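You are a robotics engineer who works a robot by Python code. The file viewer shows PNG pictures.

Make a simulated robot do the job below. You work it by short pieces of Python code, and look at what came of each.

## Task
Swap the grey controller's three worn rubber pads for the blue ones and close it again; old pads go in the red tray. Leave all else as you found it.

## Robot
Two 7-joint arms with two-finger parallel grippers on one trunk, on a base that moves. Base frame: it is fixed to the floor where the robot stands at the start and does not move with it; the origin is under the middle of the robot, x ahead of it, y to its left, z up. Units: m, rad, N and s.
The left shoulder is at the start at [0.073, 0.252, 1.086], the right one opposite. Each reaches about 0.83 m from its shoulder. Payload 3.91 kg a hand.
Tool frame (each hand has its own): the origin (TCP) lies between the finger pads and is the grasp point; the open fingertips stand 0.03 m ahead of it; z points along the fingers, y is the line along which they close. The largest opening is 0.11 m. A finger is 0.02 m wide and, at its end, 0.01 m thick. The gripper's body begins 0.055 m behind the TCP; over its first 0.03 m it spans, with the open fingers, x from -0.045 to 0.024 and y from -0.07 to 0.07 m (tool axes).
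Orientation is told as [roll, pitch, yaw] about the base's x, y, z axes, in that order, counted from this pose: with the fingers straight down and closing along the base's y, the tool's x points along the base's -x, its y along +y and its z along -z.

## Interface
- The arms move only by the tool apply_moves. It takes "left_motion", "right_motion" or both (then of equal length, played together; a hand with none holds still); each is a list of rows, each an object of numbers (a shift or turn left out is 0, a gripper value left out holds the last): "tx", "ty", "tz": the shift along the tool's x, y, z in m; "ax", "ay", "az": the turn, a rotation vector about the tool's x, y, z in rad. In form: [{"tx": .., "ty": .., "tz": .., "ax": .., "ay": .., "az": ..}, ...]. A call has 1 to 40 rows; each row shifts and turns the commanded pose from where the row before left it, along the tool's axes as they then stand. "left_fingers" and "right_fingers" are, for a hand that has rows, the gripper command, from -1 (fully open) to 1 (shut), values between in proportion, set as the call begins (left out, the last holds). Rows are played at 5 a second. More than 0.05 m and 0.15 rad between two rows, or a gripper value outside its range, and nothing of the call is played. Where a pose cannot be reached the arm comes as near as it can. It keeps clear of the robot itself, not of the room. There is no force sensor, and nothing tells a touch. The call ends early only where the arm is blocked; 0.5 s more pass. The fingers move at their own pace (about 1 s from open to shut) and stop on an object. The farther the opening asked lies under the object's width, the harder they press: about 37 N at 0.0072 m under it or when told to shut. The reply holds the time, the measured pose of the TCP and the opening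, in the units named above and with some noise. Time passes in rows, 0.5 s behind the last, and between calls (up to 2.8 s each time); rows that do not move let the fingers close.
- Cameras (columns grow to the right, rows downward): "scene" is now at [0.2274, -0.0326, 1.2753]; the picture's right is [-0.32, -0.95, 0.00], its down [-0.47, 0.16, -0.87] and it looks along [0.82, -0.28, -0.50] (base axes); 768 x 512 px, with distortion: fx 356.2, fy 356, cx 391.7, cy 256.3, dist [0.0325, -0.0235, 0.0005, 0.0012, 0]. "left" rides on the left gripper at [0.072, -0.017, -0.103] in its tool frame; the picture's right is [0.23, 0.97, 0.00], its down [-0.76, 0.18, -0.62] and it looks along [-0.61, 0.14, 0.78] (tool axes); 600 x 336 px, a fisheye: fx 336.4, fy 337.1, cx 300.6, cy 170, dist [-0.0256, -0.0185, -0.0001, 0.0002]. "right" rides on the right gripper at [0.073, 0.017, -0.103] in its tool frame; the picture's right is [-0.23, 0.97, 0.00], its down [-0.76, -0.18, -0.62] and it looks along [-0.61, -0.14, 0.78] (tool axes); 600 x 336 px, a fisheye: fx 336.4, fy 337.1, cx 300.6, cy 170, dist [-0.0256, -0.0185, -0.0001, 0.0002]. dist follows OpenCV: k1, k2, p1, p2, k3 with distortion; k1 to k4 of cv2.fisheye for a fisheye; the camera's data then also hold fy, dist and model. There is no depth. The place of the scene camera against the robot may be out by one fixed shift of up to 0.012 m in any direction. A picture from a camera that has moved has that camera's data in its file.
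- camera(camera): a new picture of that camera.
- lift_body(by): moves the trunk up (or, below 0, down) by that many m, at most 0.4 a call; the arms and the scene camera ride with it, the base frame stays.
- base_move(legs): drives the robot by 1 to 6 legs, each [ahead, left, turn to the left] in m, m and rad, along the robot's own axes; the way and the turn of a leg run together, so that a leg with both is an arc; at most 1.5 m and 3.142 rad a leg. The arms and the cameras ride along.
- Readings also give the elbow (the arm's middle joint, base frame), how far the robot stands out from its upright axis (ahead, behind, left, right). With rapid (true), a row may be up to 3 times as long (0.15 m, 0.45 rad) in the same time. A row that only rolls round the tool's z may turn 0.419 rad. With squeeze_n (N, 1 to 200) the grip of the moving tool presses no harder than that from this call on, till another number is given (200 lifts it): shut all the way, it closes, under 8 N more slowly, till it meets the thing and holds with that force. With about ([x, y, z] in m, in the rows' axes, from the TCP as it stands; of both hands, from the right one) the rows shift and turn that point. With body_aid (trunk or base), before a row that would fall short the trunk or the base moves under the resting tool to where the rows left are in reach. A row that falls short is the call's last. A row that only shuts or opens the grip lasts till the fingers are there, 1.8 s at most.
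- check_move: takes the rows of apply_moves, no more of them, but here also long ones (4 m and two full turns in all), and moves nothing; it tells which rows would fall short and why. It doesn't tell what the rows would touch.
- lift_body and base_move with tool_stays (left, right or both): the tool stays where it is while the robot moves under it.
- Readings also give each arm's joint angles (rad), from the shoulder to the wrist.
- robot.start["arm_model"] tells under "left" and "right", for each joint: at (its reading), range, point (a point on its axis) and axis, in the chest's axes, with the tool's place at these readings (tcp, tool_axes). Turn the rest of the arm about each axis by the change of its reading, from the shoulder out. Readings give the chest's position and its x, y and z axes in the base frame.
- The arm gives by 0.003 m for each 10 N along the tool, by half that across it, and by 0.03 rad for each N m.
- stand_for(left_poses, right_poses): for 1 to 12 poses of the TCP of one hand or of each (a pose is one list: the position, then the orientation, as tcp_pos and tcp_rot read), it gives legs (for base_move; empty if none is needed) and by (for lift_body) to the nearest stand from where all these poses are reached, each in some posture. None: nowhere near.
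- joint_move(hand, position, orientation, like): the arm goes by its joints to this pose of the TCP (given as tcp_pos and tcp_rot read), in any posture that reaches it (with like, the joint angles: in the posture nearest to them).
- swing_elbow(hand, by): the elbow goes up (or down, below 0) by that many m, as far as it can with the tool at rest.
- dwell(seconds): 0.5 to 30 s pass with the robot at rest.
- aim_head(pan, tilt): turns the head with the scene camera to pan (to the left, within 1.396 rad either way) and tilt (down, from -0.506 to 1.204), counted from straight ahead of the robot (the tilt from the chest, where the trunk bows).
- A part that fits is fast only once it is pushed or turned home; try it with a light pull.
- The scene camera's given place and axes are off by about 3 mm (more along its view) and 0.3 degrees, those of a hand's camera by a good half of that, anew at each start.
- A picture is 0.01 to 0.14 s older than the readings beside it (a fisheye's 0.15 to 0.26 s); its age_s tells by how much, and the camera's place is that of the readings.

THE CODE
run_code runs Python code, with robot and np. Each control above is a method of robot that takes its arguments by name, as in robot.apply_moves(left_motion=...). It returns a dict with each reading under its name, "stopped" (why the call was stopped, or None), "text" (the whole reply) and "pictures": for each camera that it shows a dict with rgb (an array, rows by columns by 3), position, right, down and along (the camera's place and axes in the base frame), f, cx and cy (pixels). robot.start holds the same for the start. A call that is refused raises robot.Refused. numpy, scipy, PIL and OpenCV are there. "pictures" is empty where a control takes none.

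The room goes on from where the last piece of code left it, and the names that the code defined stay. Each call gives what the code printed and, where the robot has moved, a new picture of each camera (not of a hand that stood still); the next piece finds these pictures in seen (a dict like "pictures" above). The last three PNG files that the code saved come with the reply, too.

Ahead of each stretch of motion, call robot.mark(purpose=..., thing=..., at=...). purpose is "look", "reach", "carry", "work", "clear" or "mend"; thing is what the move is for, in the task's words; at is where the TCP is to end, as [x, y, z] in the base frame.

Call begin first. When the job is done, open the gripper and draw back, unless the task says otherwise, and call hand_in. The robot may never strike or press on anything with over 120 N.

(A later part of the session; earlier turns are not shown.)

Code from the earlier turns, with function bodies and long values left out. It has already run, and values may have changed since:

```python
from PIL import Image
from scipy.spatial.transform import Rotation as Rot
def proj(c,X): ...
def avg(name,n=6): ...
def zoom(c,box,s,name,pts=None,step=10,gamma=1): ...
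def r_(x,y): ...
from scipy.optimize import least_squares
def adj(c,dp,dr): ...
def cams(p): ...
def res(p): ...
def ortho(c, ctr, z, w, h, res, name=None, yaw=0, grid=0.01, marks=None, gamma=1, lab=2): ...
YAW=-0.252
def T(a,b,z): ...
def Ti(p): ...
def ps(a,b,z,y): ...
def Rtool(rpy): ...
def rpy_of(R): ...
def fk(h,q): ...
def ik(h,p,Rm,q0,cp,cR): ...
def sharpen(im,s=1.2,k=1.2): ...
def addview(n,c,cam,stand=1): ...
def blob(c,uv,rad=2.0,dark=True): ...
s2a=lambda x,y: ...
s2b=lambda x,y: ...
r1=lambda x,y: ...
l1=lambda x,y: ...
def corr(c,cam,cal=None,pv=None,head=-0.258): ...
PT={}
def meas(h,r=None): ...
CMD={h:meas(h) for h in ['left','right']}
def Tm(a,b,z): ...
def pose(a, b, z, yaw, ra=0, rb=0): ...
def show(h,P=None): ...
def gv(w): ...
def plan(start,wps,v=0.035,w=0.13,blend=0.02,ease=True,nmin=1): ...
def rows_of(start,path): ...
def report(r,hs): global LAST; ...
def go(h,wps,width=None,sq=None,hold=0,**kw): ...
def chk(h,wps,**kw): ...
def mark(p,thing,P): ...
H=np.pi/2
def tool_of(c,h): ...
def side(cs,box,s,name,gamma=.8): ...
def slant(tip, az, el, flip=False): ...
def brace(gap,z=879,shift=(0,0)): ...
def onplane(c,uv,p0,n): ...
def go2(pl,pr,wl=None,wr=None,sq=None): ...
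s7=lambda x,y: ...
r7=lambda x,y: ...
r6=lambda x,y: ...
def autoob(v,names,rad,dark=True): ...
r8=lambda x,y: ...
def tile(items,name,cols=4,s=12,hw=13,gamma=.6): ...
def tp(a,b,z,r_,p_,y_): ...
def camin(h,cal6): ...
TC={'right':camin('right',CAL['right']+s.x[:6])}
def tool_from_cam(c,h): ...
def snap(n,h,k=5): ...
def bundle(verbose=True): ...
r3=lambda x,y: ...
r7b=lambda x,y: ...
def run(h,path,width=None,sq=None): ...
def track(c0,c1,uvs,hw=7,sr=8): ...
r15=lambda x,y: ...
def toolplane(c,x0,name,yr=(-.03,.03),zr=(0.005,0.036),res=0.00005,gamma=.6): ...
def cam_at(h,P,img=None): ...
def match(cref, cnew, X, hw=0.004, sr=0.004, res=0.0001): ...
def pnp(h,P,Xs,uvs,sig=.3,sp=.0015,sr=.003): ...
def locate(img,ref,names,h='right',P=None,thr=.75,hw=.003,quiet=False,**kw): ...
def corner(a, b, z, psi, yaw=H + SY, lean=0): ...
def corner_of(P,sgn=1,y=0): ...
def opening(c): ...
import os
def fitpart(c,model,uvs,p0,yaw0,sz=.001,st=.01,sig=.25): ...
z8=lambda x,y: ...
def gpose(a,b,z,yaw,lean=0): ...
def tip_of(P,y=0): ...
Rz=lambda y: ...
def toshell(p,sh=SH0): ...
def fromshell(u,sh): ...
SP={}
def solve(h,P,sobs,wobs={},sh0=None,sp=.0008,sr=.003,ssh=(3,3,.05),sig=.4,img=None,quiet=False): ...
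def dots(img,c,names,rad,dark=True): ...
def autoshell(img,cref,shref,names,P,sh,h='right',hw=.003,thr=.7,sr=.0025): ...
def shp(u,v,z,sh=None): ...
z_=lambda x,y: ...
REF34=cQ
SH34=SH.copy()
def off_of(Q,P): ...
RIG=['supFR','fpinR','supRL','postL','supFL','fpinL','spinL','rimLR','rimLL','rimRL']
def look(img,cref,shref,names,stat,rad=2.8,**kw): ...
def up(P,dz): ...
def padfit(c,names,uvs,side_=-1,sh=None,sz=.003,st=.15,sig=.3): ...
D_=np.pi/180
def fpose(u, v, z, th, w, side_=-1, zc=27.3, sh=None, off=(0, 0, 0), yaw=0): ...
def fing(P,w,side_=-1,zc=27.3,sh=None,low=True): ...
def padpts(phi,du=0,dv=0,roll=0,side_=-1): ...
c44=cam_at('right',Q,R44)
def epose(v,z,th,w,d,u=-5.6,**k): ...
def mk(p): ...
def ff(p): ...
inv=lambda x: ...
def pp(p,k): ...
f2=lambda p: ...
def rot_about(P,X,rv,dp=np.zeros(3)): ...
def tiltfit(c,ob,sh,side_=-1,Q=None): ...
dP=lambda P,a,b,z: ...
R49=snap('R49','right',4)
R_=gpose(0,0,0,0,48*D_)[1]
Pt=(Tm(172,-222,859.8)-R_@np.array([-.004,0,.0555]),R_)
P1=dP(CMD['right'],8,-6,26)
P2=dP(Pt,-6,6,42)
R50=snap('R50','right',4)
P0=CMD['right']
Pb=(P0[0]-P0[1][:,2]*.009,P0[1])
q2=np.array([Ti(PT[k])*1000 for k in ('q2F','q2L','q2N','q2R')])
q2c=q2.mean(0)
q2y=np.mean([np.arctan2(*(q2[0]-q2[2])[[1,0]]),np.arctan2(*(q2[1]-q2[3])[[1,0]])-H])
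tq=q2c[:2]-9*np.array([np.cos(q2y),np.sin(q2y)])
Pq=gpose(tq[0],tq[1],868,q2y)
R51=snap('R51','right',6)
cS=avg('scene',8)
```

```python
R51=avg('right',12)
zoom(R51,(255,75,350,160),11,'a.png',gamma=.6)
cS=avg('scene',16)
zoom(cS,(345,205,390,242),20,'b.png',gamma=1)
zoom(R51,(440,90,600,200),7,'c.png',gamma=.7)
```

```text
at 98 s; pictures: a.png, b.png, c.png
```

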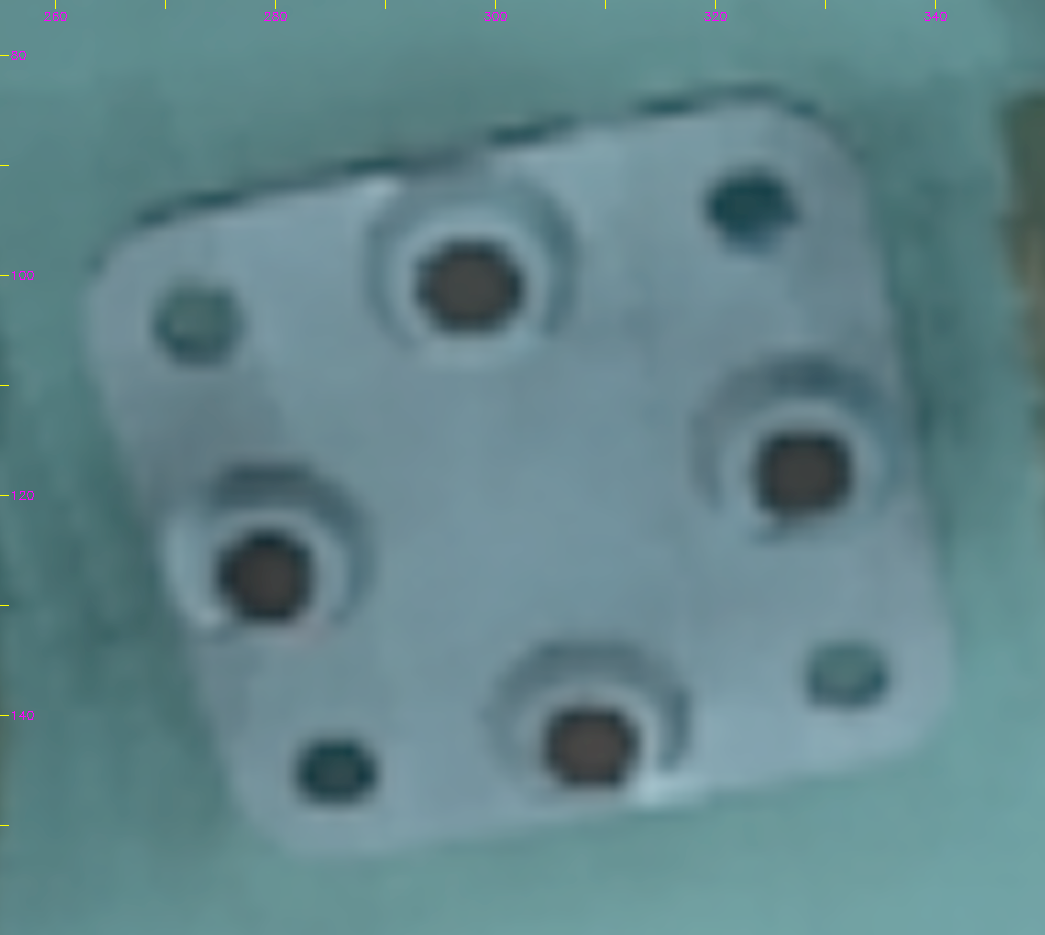

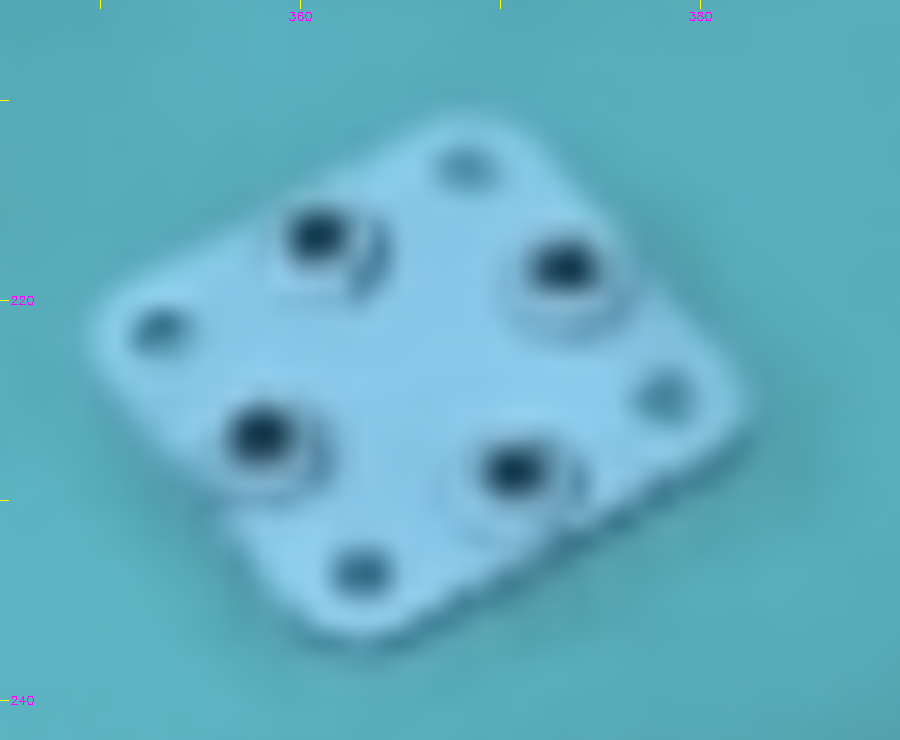

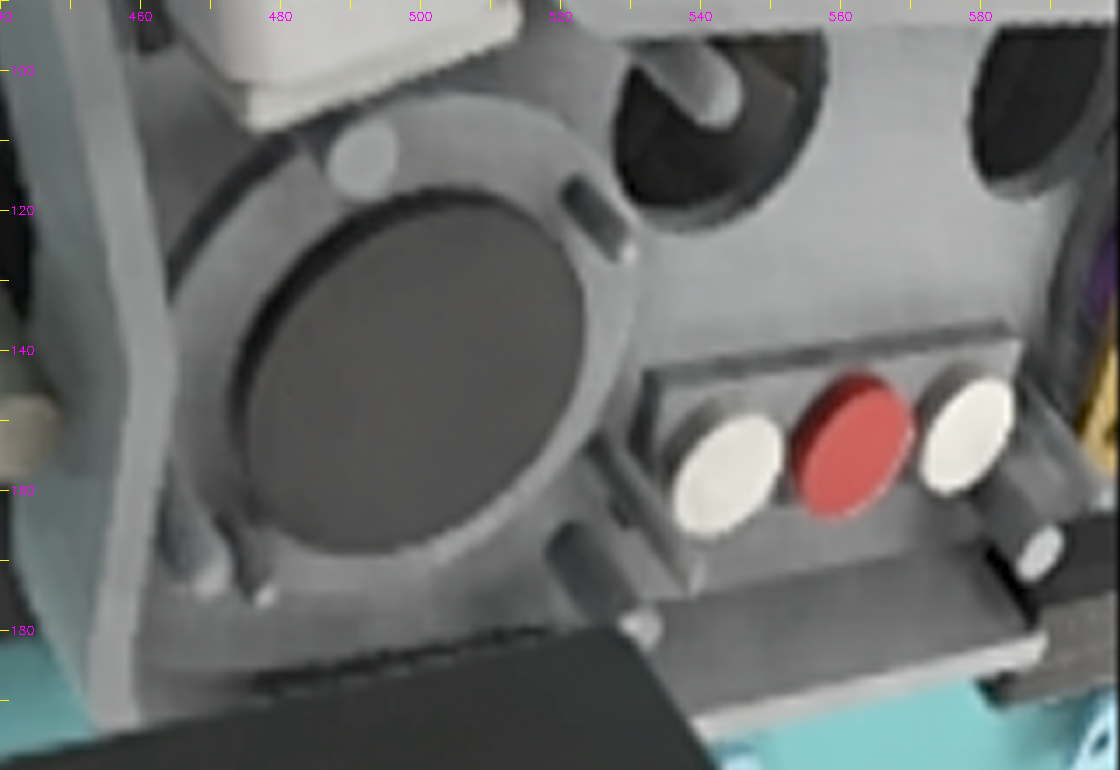

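```python
P=CMD['right'];c0=cam_at('right',P,R51)
wo=dots(R51,c0,['q2F','q2L','q2N','q2R'],4.2);print(wo)
so={'supFR':blob(R51,(491.8,112.6),4.5,False),'fpinR':(542.5,105),'supRR':(531.6,179.6),'supRL':(588.7,169),'pRNL':(529.7,126),'pRFR':(477.8,175.3),'spinR':(470,172.3)}
Q,sh=solve('right',P,so,wo,sp=.0012,sr=.004)
print(off_of(Q,P));Q51,SH51=Q,sh.copy();c51=cam_at('right',Q,R51)
def pad_in_tool(img,z0,x0=-.0103,rad=4.5,sz=.001,uv0=None,st=.01,ret=False):
    t=dict(TC['right']);t['rgb']=img['rgb']
    m=np.array([[-12,0,0],[0,12,0],[12,0,0],[0,-12,0]])/1000
    X=lambda p:np.array([x0,0,z0])+p[:3]+Rot.from_rotvec(p[3:]).apply(m)
    g=proj(t,X(np.zeros(6))) if uv0 is None else uv0
    uv=np.array([blob(img,blob(img,u,rad+1.5,True),rad,True) for u in g])
    f=lambda p:np.r_[((proj(t,X(p))-uv)/.15).ravel(),p[2]/sz,p[3:5]/st]
    s=least_squares(f,np.zeros(6),x_scale=.001);ctr=np.array([x0,0,z0])+s.x[:3]
    print('pad in tool',(ctr*1000).round(2),'rot',s.x[3:].round(3),'res',(np.abs(s.fun[:8]).max()*.15).round(2),uv.round(1).tolist())
    return ctr,s.x[3:],uv
print(np.round(Q[1].T@(Tm(*q2c)-Q[0])*1000,2))
_=pad_in_tool(R51,.038,rad=4.2,sz=.005)
```

```text
{'q2F': array([308.525, 142.821]), 'q2L': array([328.0044, 117.8902]), 'q2N': array([297.7977, 101.0917]), 'q2R': array([279.0541, 127.4133])}
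hand right [ -10.2 -136.2  896.3] rpy [-0.003  0.003  0.079] off [-1.74  0.15 -0.18] [-0.0028  0.0033  0.0003] shell [5.696 0.631 0.02 ] 
   supFR 0.2 fpinR 0.8 supRR 1.7 supRL 0.4 pRNL 1.7 pRFR 1.9 spinR 1.0 q2F 0.2 q2L 0.1 q2N 0.1 q2R 0.1
[-1.84  0.07 -0.18]
[-12.11  -0.2   38.15]
pad in tool [-11.59  -0.07  37.21] rot [0.004 0.005 0.008] res 0.1 [[308.5, 142.8], [328.0, 117.9], [297.8, 101.1], [279.0, 127.4]]
at 98 s; pictures: none, as the robot has not moved
```

```python
SH=SH51.copy()
Pg=gpose(tq[0]+1.2,tq[1],853.6,q2y+.002)
mark('reach','blue square pad',Pg)
r=go('right',[Pg],v=.006,hold=2)
R52=snap('R52','right',6)
P=CMD['right'];c0=cam_at('right',P,R52)
wo=dots(R52,c0,['q2F','q2L','q2N','q2R'],4.6)
so=autoshell(R52,c51,SH51,['supFR','fpinR','supRR','supRL','pRNL','pRFR','spinR'],P,SH)
Q,sh=solve('right',P,so,wo,sp=.0015,sr=.004,ssh=(.1,.1,.002));print(off_of(Q,P),tip_of(Q))
Q52=Q
print(np.round(Q[1].T@(Tm(*q2c)-Q[0])*1000,2))
_=pad_in_tool(R52,.0245,rad=4.6,sz=.005)
zoom(R52,(200,20,400,200),5,'b.png',gamma=.8)
```

```text
t99.1 right [  -9.3 -137.1  882.8] rpy [0.    0.007 0.083] err [-2.  -0.8  0.7] [-0.001  0.007  0.002] w 43.3
hand right [  -9.  -136.5  882.8] rpy [-0.001  0.004  0.082] off [-1.72 -0.19  0.67] [-0.0009  0.0039  0.0008] shell [5.676 0.607 0.019] 
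   supFR 0.4 fpinR 0.2 supRR 0.8 pRNL 0.6 q2F 0.1 q2L 0.1 q2N 0.2 q2R 0.2
[-1.84 -0.22  0.67] [  -7.86 -136.46  854.27]
[-10.89   0.13  24.59]
pad in tool [-10.49   0.25  23.9 ] rot [0.004 0.004 0.011] res 0.09 [[309.2, 156.8], [330.2, 130.8], [297.8, 112.7], [277.5, 140.8]]
at 99 s; pictures: scene, right, b.png
```

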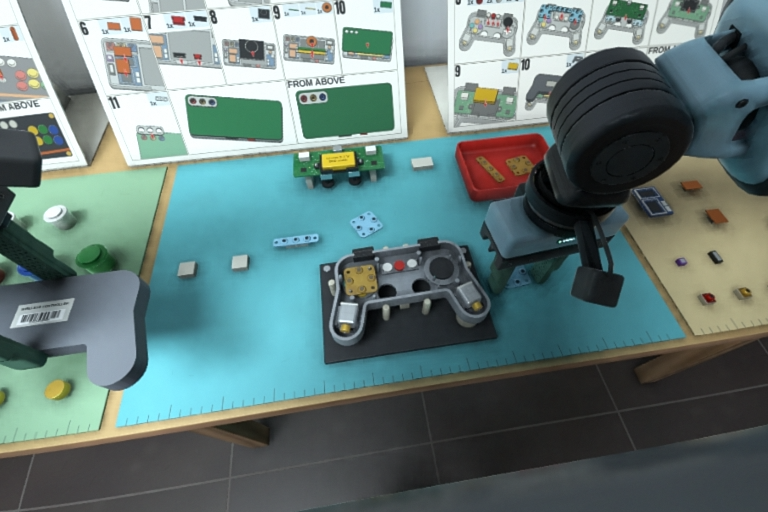

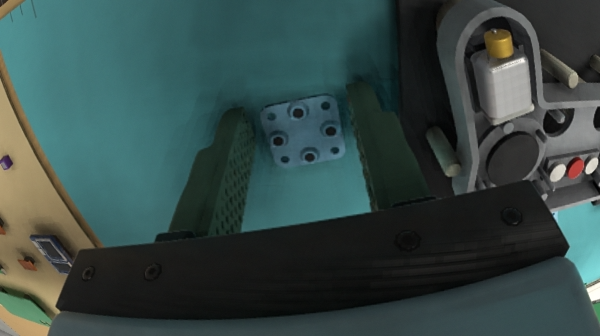

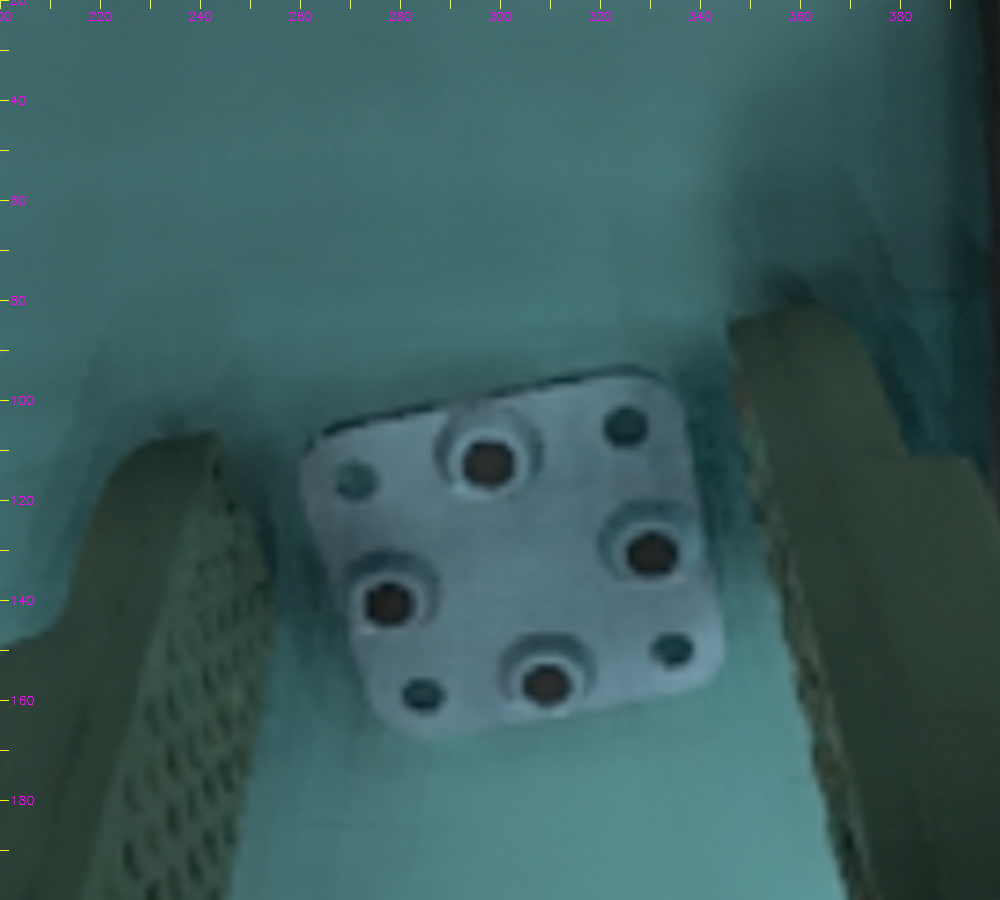

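```python
r=go('right',[],width=29,sq=8,hold=4)
R53=snap('R53','right',4);_=pad_in_tool(R53,.0243,rad=4.6,sz=.0003)
if 31.5<r['right_grip_width']*1000<35.5:
    Pu=up(CMD['right'],12);mark('carry','blue square pad',Pu)
    r=go('right',[Pu],v=.006,hold=1)
    R54=snap('R54','right',6);_=pad_in_tool(R54,.0243,rad=4.6,sz=.0003)
    side([R53,R54],(220,60,380,180),5,'b.png',gamma=.8)
```

```text
t100.9 right [  -8.1 -135.1  883.1] rpy [0.    0.005 0.085] err [-0.8  1.3  1. ] [-0.     0.005  0.004] w 33.5
pad in tool [-10.02  -0.04  24.31] rot [ 0.007 -0.001  0.007] res 0.05 [[308.4, 155.8], [329.4, 129.4], [296.7, 111.4], [276.8, 139.7]]
t101.8 right [  -7.6 -136.4  894.8] rpy [0.    0.005 0.085] err [-0.4 -0.1  0.7] [-0.     0.005  0.004] w 33.5
pad in tool [-10.04  -0.02  24.34] rot [ 0.006 -0.001  0.007] res 0.1 [[308.5, 155.8], [329.3, 129.4], [296.9, 111.4], [276.8, 139.6]]
at 102 s; pictures: scene, right, b.png
```

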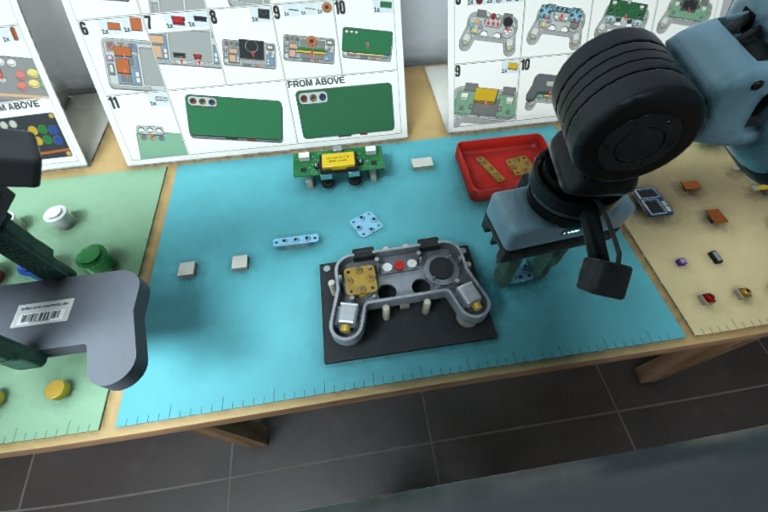

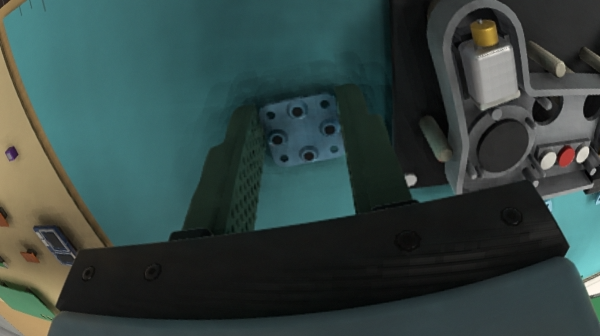

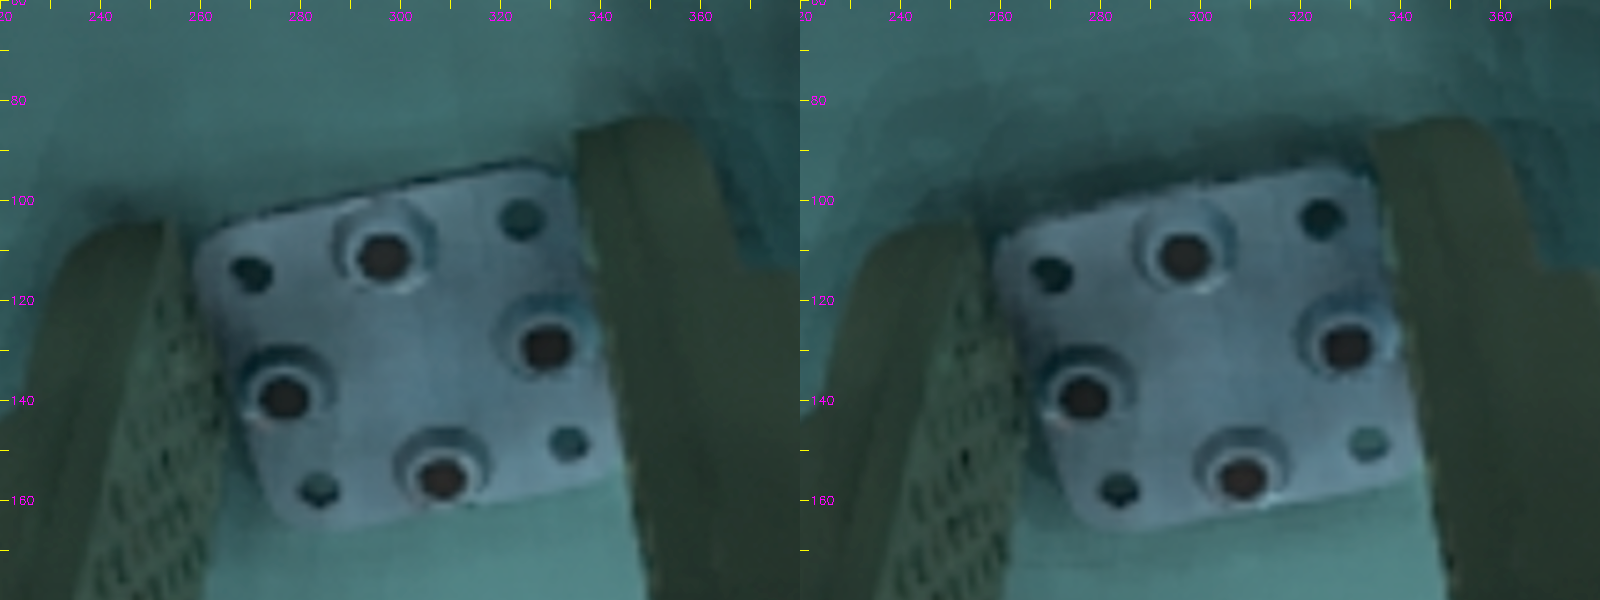

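```python
PADT=(np.array([-.01004,-.00002,.02434]),np.array([.004,0,.007]))
def padhand(side_,ze,lam,du=0,dv=0,dyaw=0,sh=None,off=(0,0,0),padt=None):
    # hand pose that holds the square pad over its seat, inner bottom edge at height ze, inner side lower by lam
    sh=SH if sh is None else sh;ct,rv=padt or PADT
    Rp=gpose(0,0,0,sh[2]+dyaw,-side_*lam)[1];R=Rp@Rot.from_rotvec(rv).as_matrix().T
    hole=np.array([0,-side_*.012,.0026]);edge=np.array([0,-side_*.017,.0036])
    X=Tm(*(shp(du,33.9*side_+dv,ze,sh)-np.array(off)))+np.array([0,0,(Rp@(hole-edge))[2]])
    return X-Rp@hole-R@ct,R
def padwhere(Q,sh,padt=None):
    ct,rv=padt or PADT;Rp=Q[1]@Rot.from_rotvec(rv).as_matrix();C=Q[0]+Q[1]@ct
    o={k:toshell(C+Rp@(np.array(m)/1000),sh).round(2) for k,m in dict(hNL=(12,12,2.6),hFR=(-12,-12,2.6),eL=(0,17,3.6),eR=(0,-17,3.6)).items()};print(o);return o
LAM=11.5*D_
Ph=padhand(-1,904,LAM,off=(-1,0,-.3))
P1=dP(CMD['right'],0,6,42)
print(show('right',P1),show('right',Ph));padwhere(Ph,SH)
mark('carry','blue square pad',padhand(-1,887.8,LAM))
r=go('right',[P1,up(Ph,6),Ph],v=.022,hold=2,blend=.015)
R55=snap('R55','right',8);_=pad_in_tool(R55,.0243,rad=4.6,sz=.0003)
P=CMD['right'];so=autoshell(R55,REF34,SH34,RIG,P,SH);Q,sh=solve('right',P,so,{},sp=.001)
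padwhere(Q,sh);c55=cam_at('right',Q,R55)
zoom(R55,(220,40,400,180),6,'b.png',gamma=.7,pts=proj(c55,np.array([fromshell(SP[k],sh) for k in ('pRNL','pRFR','supFR','fpinR','spinR','postR')])))
```

```text
right [  -7.3 -130.3  936.1] rpy [0.    0.    0.081] right [ -2.5 -40.  935.1] rpy [-0.197  0.001  0.027]
{'hNL': array([-11.  , -33.92, 906.28]), 'hFR': array([ 13.  , -57.44, 911.06]), 'eL': array([  1.  , -29.22, 904.3 ]), 'eR': array([  1.  , -62.54, 911.08])}
t104.0 right [ -4.3 -39.9 935.4] rpy [-0.191  0.002  0.029] err [-1.8  0.1  0.3] [0.006 0.001 0.002] w 33.5
pad in tool [-10.01  -0.01  24.3 ] rot [ 0.001 -0.002  0.004] res 0.04 [[308.5, 155.7], [329.4, 129.5], [296.6, 111.4], [276.9, 139.6]]
hand right [ -2.6 -40.  935. ] rpy [-0.195  0.003  0.027] off [-0.08 -0.03 -0.09] [0.0012 0.0014 0.0001] shell [6.426 0.886 0.012] 
   supFR 0.6 fpinR 0.7 supRL 0.3 postL 0.4 supFL 0.2 fpinL 1.1 spinL 0.4 rimLR 0.4 rimLL 0.1
{'hNL': array([-11.56, -34.25, 906.2 ]), 'hFR': array([ 12.65, -57.57, 910.92]), 'eL': array([  0.4 , -29.44, 904.21]), 'eR': array([  0.69, -62.77, 910.95])}
at 104 s; pictures: scene, right, b.png
```

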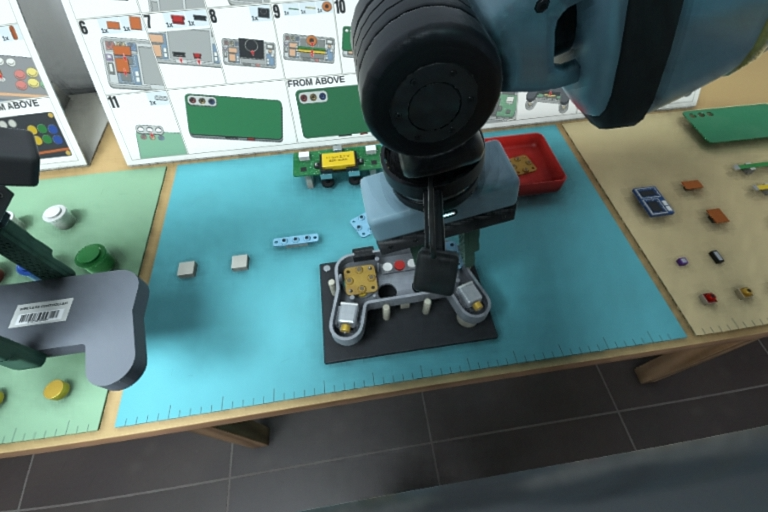

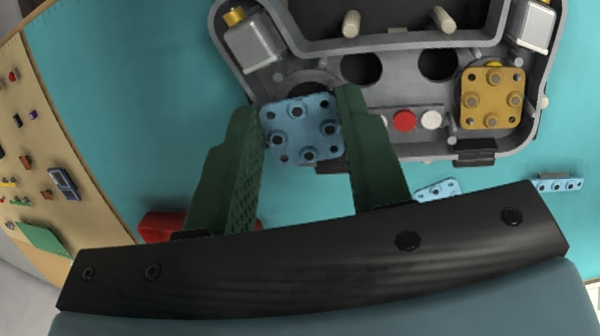

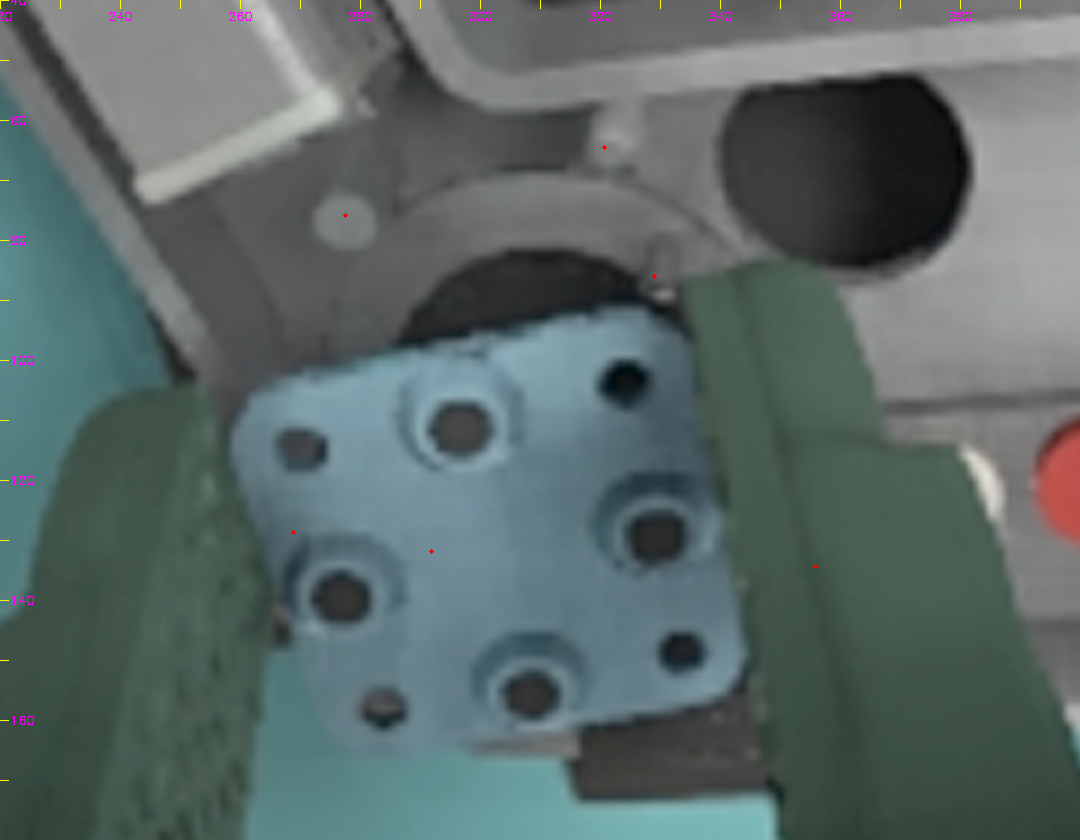

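```python
Q55,SH55=Q,sh.copy()
def crop_(c,ctr,hw,s,gamma=.7,pts=None,norm=True):
    im=c['rgb'].astype(float)
    x0,y0=int(ctr[0])-hw,int(ctr[1])-hw
    if norm:
        sub=im[max(y0,0):y0+2*hw,max(x0,0):x0+2*hw];lo,hi=np.percentile(sub,1),np.percentile(sub,99.7);im=np.clip((im-lo)/(hi-lo),0,1)*255
    zoom(im.astype(np.uint8),(x0,y0,x0+2*hw,y0+2*hw),s,'t.tmp.png',pts=pts,step=5,gamma=gamma);o=np.array(Image.open('t.tmp.png'));os.remove('t.tmp.png');return o
R55=avg('right',16);c55=cam_at('right',Q55,R55)
ims=[]
for c_,s_,k in [(c55,SH55,'pRNL'),(c51,SH51,'pRNL'),(c51,SH51,'pRFR')]:
    u,v,z=SP[k];pp_=proj(c_,np.array([fromshell((u,v,zz),s_) for zz in (884,887,890.4)]));ims.append(crop_(c_,pp_[1],15,18,pts=pp_))
Image.fromarray(np.hstack(ims)).save('a.png')
zoom(R49,(290,40,400,180),8,'b.png',gamma=.6)
```

```text
at 104 s; pictures: a.png, b.png
```

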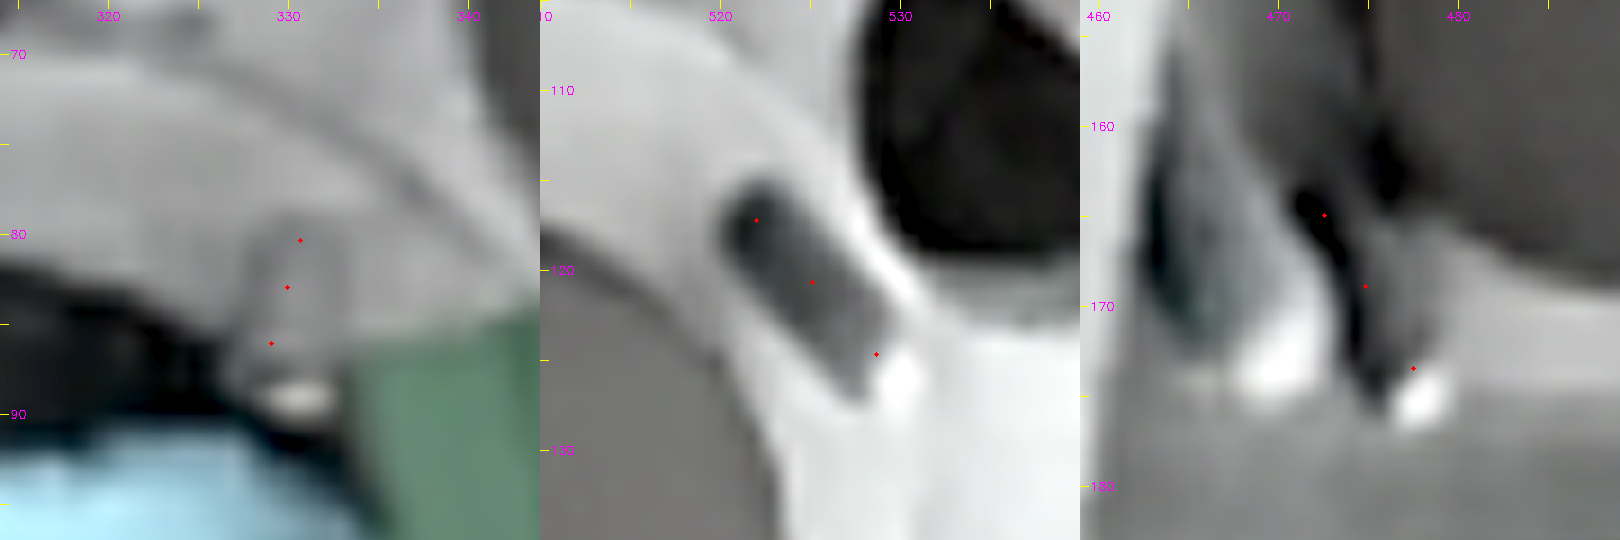

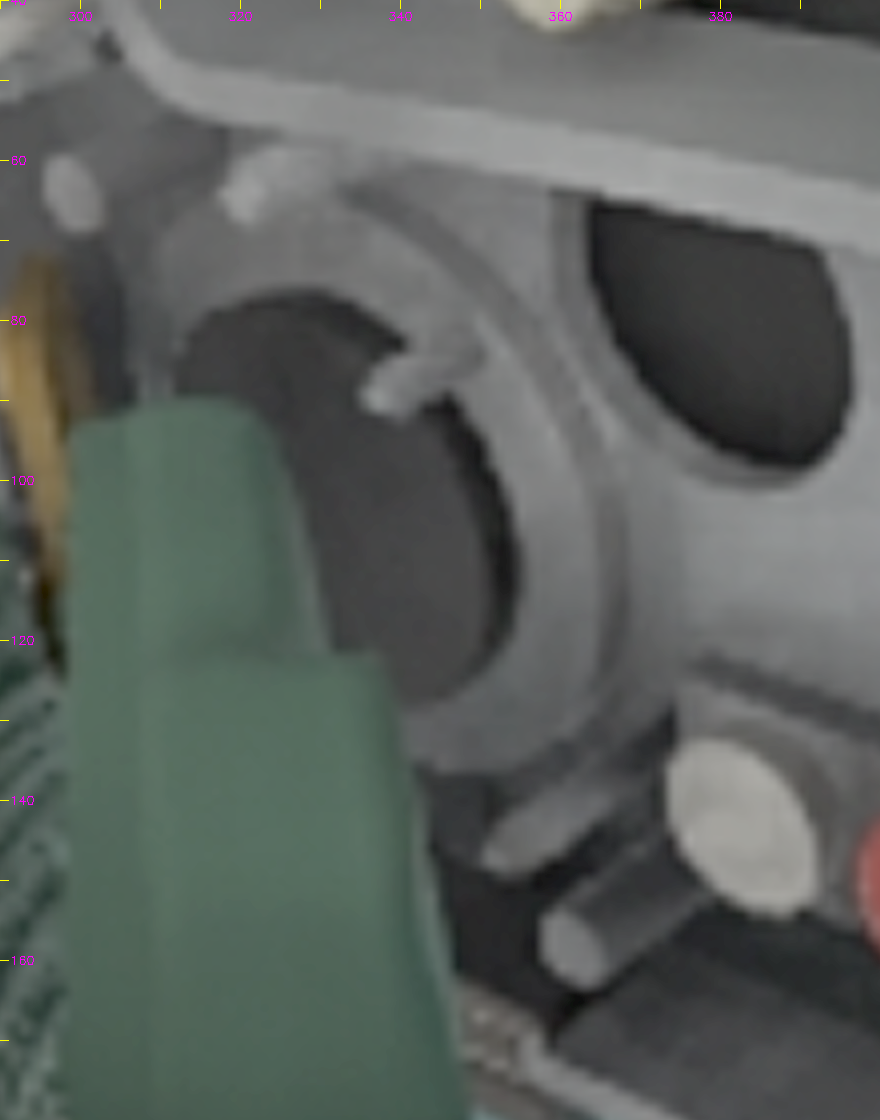

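```python
PADT=(np.array([-.01001,-.00001,.0243]),np.array([.002,-.001,.005]))
for k in ('pRNL','pRFR','pLFR','pLNL'): SP[k]=tuple(SP[k][:2])+(891.7,)
SH=SH55.copy();OFF=off_of(Q55,CMD['right'])
P2=padhand(-1,892.3,LAM,du=-.1,dv=.15,off=OFF)
r=go('right',[P2],v=.005,hold=2)
R56=snap('R56','right',8);_=pad_in_tool(R56,.0243,rad=4.6,sz=.0003)
P=CMD['right'];so=autoshell(R56,c55,SH55,RIG,P,SH);Q,sh=solve('right',P,so,{},sp=.001)
padwhere(Q,sh);c56=cam_at('right',Q,R56)
so=autoshell(R56,REF34,SH34,RIG,P,SH);Q_,sh_=solve('right',P,so,{},sp=.001);padwhere(Q_,sh_)
zoom(R56,(250,60,360,150),10,'b.png',gamma=.6,pts=proj(c56,np.array([fromshell(SP[k],sh) for k in ('pRNL','pRFR','supFR','fpinR','spinR','postR')])))
```

```text
t105.3 right [ -5.  -39.6 922.7] rpy [-0.2    0.003  0.021] err [-1.9 -0.1 -0.4] [-0.001  0.001  0.005] w 33.5
pad in tool [-9.95  0.07 24.17] rot [ 0.003 -0.005  0.005] res 0.08 [[308.7, 155.8], [329.6, 129.5], [296.8, 111.3], [276.9, 139.7]]
hand right [ -3.1 -39.4 922.9] rpy [-0.201  0.002  0.016] off [ 0.01  0.02 -0.21] [-0.002   0.0003  0.    ] shell [6.356 0.672 0.011] 
   supFR 0.6 fpinR 1.0 supRL 0.2 postL 0.7 supFL 0.3 fpinL 0.3 spinL 0.1 rimLR 0.1 rimLL 0.2
{'hNL': array([-11.89, -33.59, 894.15]), 'hFR': array([ 12.13, -57.08, 898.97]), 'eL': array([  0.11, -28.89, 892.16]), 'eR': array([  0.14, -62.19, 899.  ])}
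hand right [ -3.1 -39.5 922.9] rpy [-0.199  0.002  0.016] off [ 0.    0.01 -0.28] [-0.0001  0.0005  0.    ] shell [6.413 0.764 0.01 ] 
   supFR 0.3 fpinR 0.4 supRL 0.3 postL 0.4 supFL 0.3 fpinL 0.3 spinL 0.5 rimLR 0.4 rimLL 0.1
{'hNL': array([-11.94, -33.64, 894.09]), 'hFR': array([ 12.09, -57.13, 898.86]), 'eL': array([  0.05, -28.93, 892.1 ]), 'eR': array([  0.1 , -62.25, 898.89])}
at 105 s; pictures: scene, right, b.png
```

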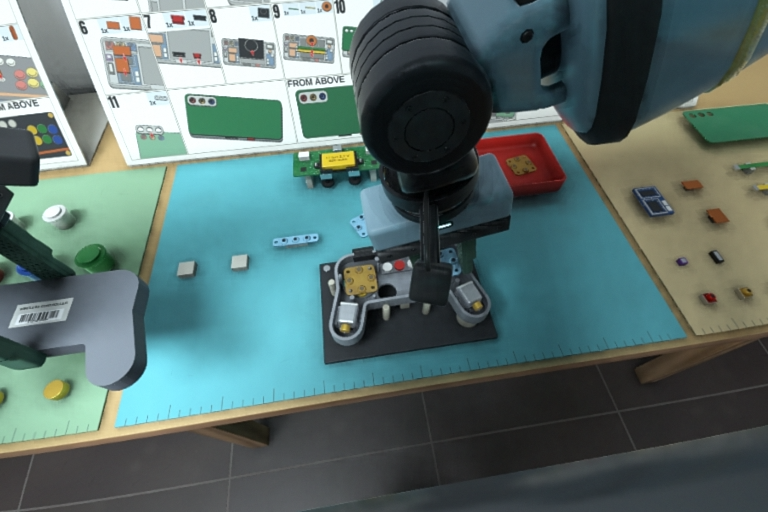

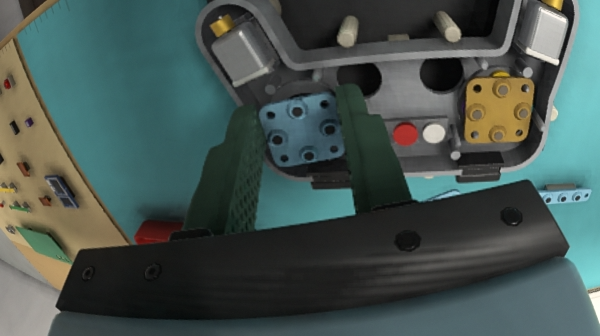

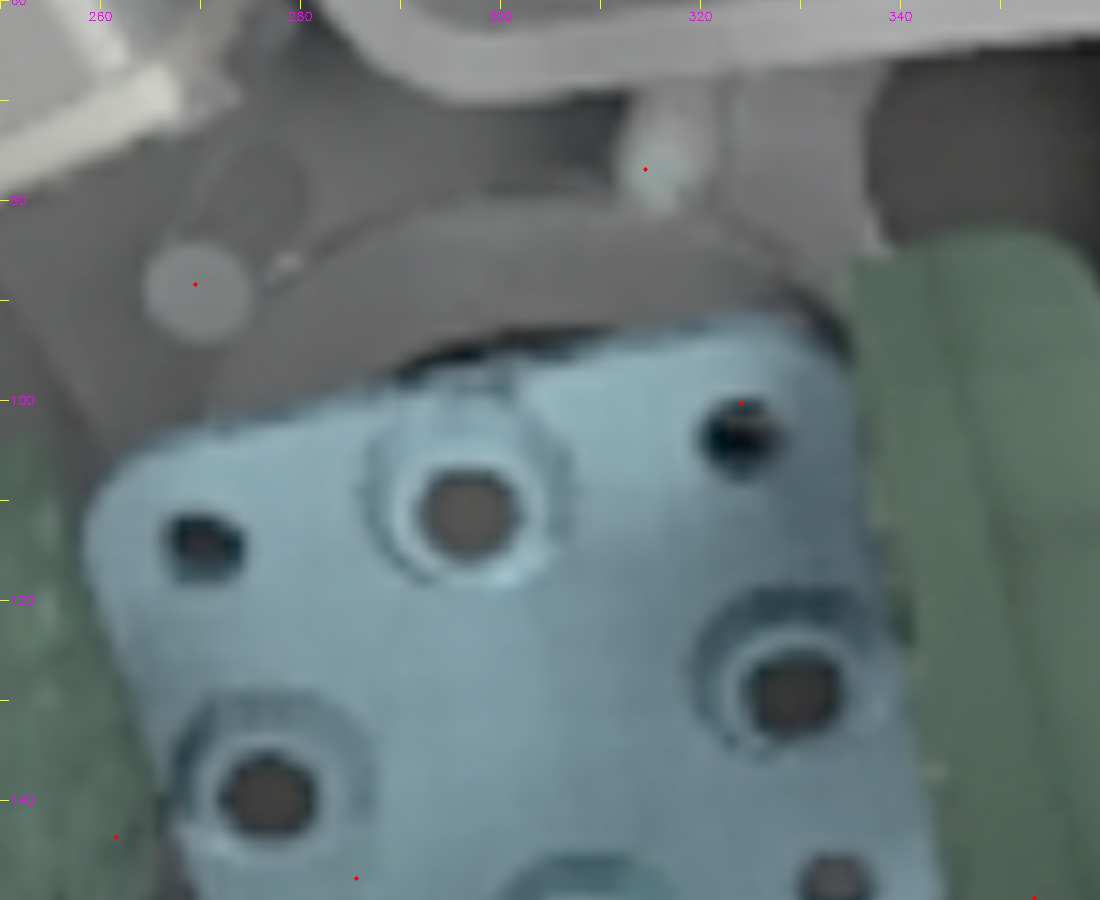

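```python
SH=sh.copy()
P3=dP(CMD['right'],-.1,-.1,-4.2)
r=go('right',[P3],v=.002,hold=2,ease=False)
R57=snap('R57','right',8);_=pad_in_tool(R57,.0243,rad=4.6,sz=.0003)
P=CMD['right'];so=autoshell(R57,c56,SH,RIG,P,SH);Q,sh=solve('right',P,so,{},sp=.001)
padwhere(Q,sh);c57=cam_at('right',Q,R57)
zoom(R57,(250,60,360,150),10,'b.png',gamma=.6,pts=proj(c57,np.array([fromshell(SP[k],sh) for k in ('pRNL','pRFR','supFR','fpinR','spinR','postR')])))
```

```text
t106.4 right [ -4.  -39.2 918.3] rpy [-0.2    0.005  0.021] err [-0.9  0.3 -0.6] [-0.001  0.003  0.005] w 33.5
pad in tool [-9.36  0.49 21.4 ] rot [-0.035 -0.204 -0.032] res 4.25 [[311.8, 165.1], [329.7, 129.4], [296.8, 111.3], [276.9, 139.6]]
hand right [ -3.1 -39.5 918.1] rpy [-0.2    0.003  0.016] off [ 0.03  0.03 -0.86] [-0.001   0.0014 -0.    ] shell [6.042 0.431 0.012] 
   supFR 0.2 fpinR 0.1 supRL 0.1 postL 0.2 supFL 0.1 fpinL 0.3 spinL 0.2 rimLR 0.2 rimLL 0.1 rimRL 0.5
{'hNL': array([-11.72, -33.41, 889.31]), 'hFR': array([ 12.28, -56.93, 894.08]), 'eL': array([  0.28, -28.71, 887.31]), 'eR': array([  0.28, -62.02, 894.12])}
at 106 s; pictures: scene, right, b.png
```

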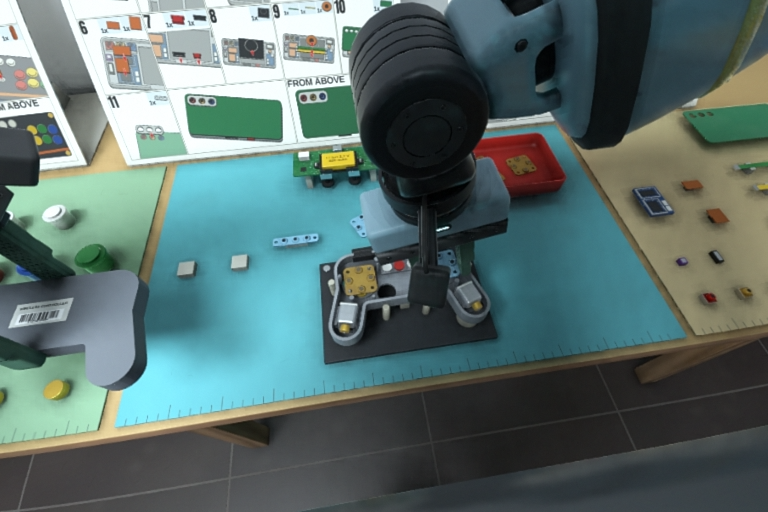

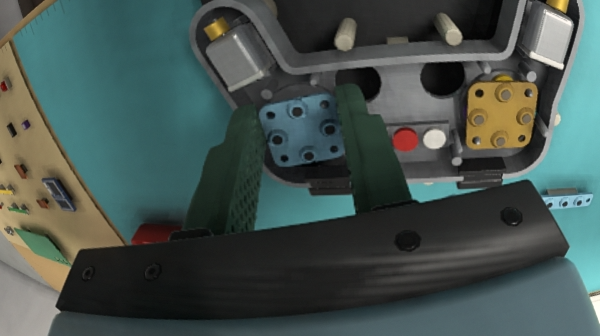

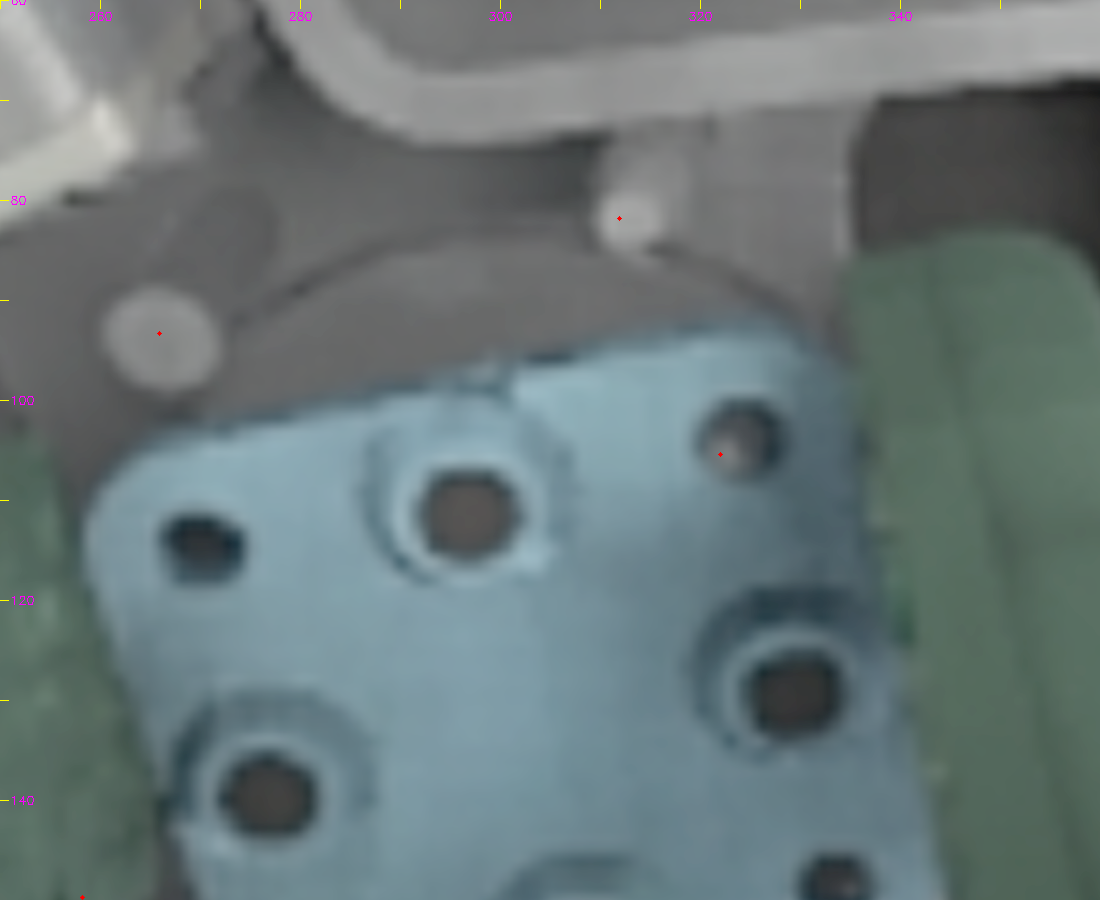

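```python
SH=sh.copy();P0=CMD['right'];Pu=dP(P0,0,1.5,18)
mark('clear','blue square pad',Pu)
r=run('right',[P0,P0,P0,dP(P0,0,.3,5),dP(P0,0,1,13),Pu,Pu],width=40)
R58=snap('R58','right',8)
P=CMD['right'];so=autoshell(R58,c55,SH55,RIG,P,SH);Q,sh=solve('right',P,so,{},sp=.001);c58=cam_at('right',Q,R58)
uv={k:blob(R58,blob(R58,proj(c58,fromshell(m,sh)),4.5,True),4,True) for k,m in dict(F=(12,-45.9,891.1),L=(0,-33.9,891.1),N=(-12,-45.9,891.1),R=(0,-57.9,891.1)).items()}
_=padfit(c58,list(uv),list(uv.values()),sh=sh,sz=.0005)
zoom(R58,(250,55,360,160),9,'b.png',gamma=.6,pts=proj(c58,np.array([fromshell(SP[k],sh) for k in ('pRNL','pRFR')])))
```

```text
t108.2 right [ -3.3 -38.4 936.3] rpy [-0.198  0.003  0.021] err [-0.1 -0.4 -0.6] [0.001 0.001 0.005] w 39.8
hand right [ -3.2 -38.1 933.8] rpy [-0.202  0.     0.016] off [-0.02 -0.02 -3.11] [-0.0029 -0.0017  0.    ] shell [6.182 0.609 0.012] 
   supFR 0.5 fpinR 0.8 supRL 0.1 postL 0.3 supFL 0.3 fpinL 0.1 spinL 0.3 rimLR 0.4 rimLL 0.4
pad in shell [  0.16 -45.82 891.12] yaw -0.003 tilt about a,b [-0.001 -0.002] res [0.15 0.17 0.17 0.16]
at 108 s; pictures: scene, right, b.png
```

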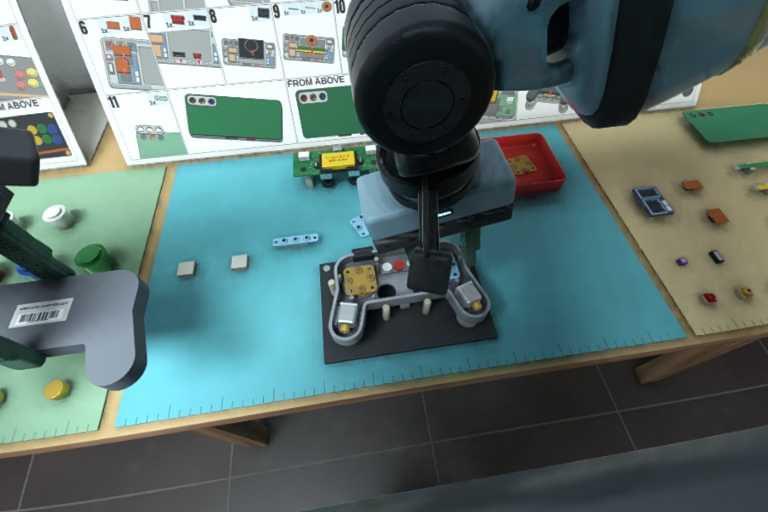

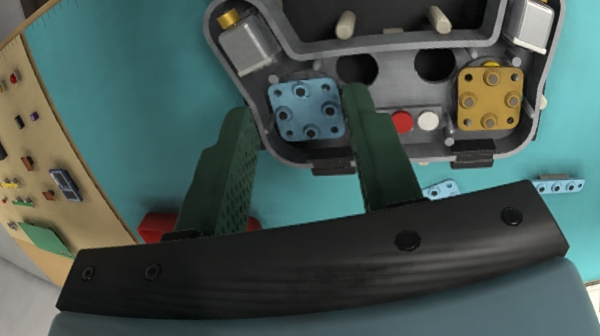

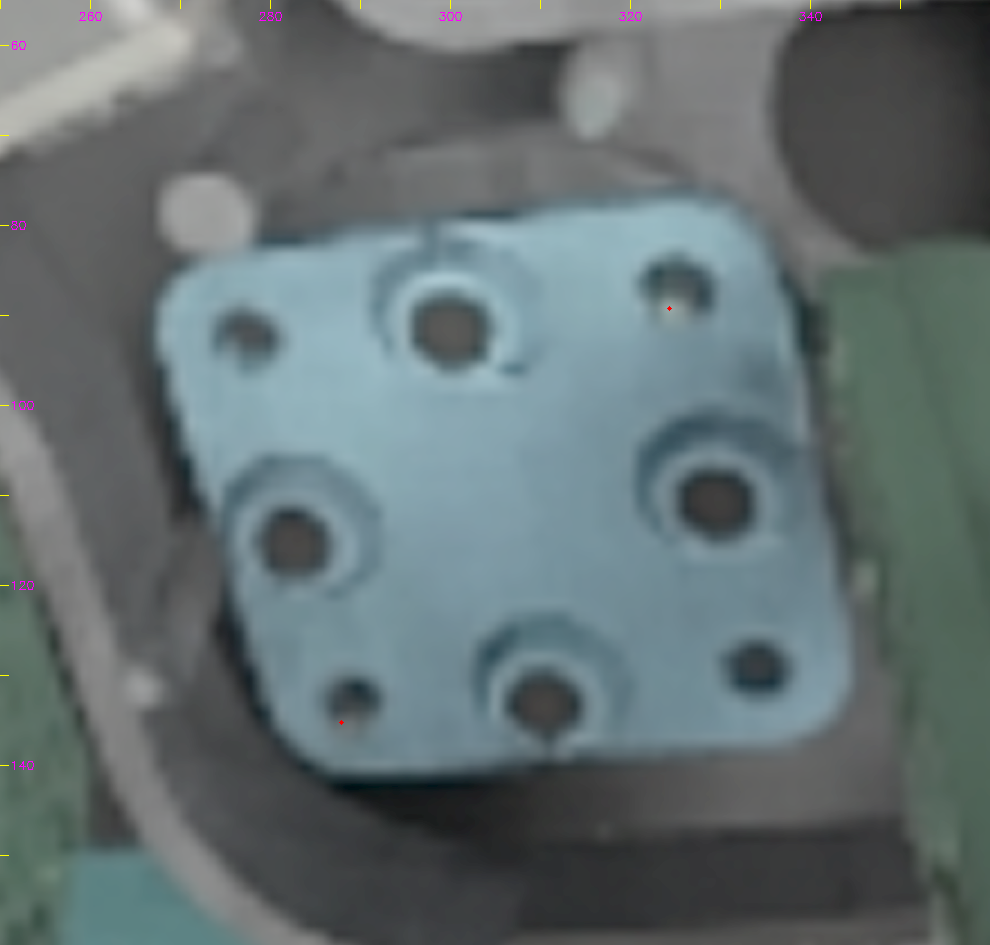

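```python
R59=snap('R59','right',12)
P=CMD['right'];so=autoshell(R59,c55,SH55,RIG,P,SH);Q,sh=solve('right',P,so,{},sp=.001);c59=cam_at('right',Q,R59);SH=sh.copy();SH59=sh.copy();Q59=Q
uv={k:blob(R59,blob(R59,proj(c59,fromshell(m,sh)),4.5,True),4,True) for k,m in dict(F=(12,45.9,891.1),L=(0,57.9,891.1),N=(-12,45.9,891.1),R=(0,33.9,891.1)).items()}
print(uv)
zoom(R59,(425,35,545,160),8,'a.png',gamma=.7,pts=list(uv.values()))
ims=[ortho(c_,fromshell((0,42,0),s_),0.8875,0.06,0.07,0.00008,None,yaw=YAW+s_[2],grid=0.005,gamma=.7) for c_,s_ in ((c59,SH59),(c44,np.array([5.037,-.069,.008])))]
Image.fromarray(np.hstack(ims)).save('b.png')
print(toshell(c59['position'],SH59),toshell(c44['position'],SH59))
```

```text
hand right [ -3.2 -38.1 933.8] rpy [-0.202  0.     0.016] off [-0.02 -0.02 -3.1 ] [-0.0029 -0.0017  0.    ] shell [6.182 0.609 0.012] 
   supFR 0.5 fpinR 0.8 supRL 0.1 postL 0.3 supFL 0.3 fpinL 0.1 spinL 0.3 rimLR 0.4 rimLL 0.4
{'F': array([482.4344, 121.9383]), 'L': array([506.1861,  99.5477]), 'N': array([484.62  ,  78.9643]), 'R': array([468.2073,  98.3965])}
[ -78.9399   -1.3611 1029.9709] [-77.1485  33.3369 999.3375]
at 108 s; pictures: a.png, b.png
```

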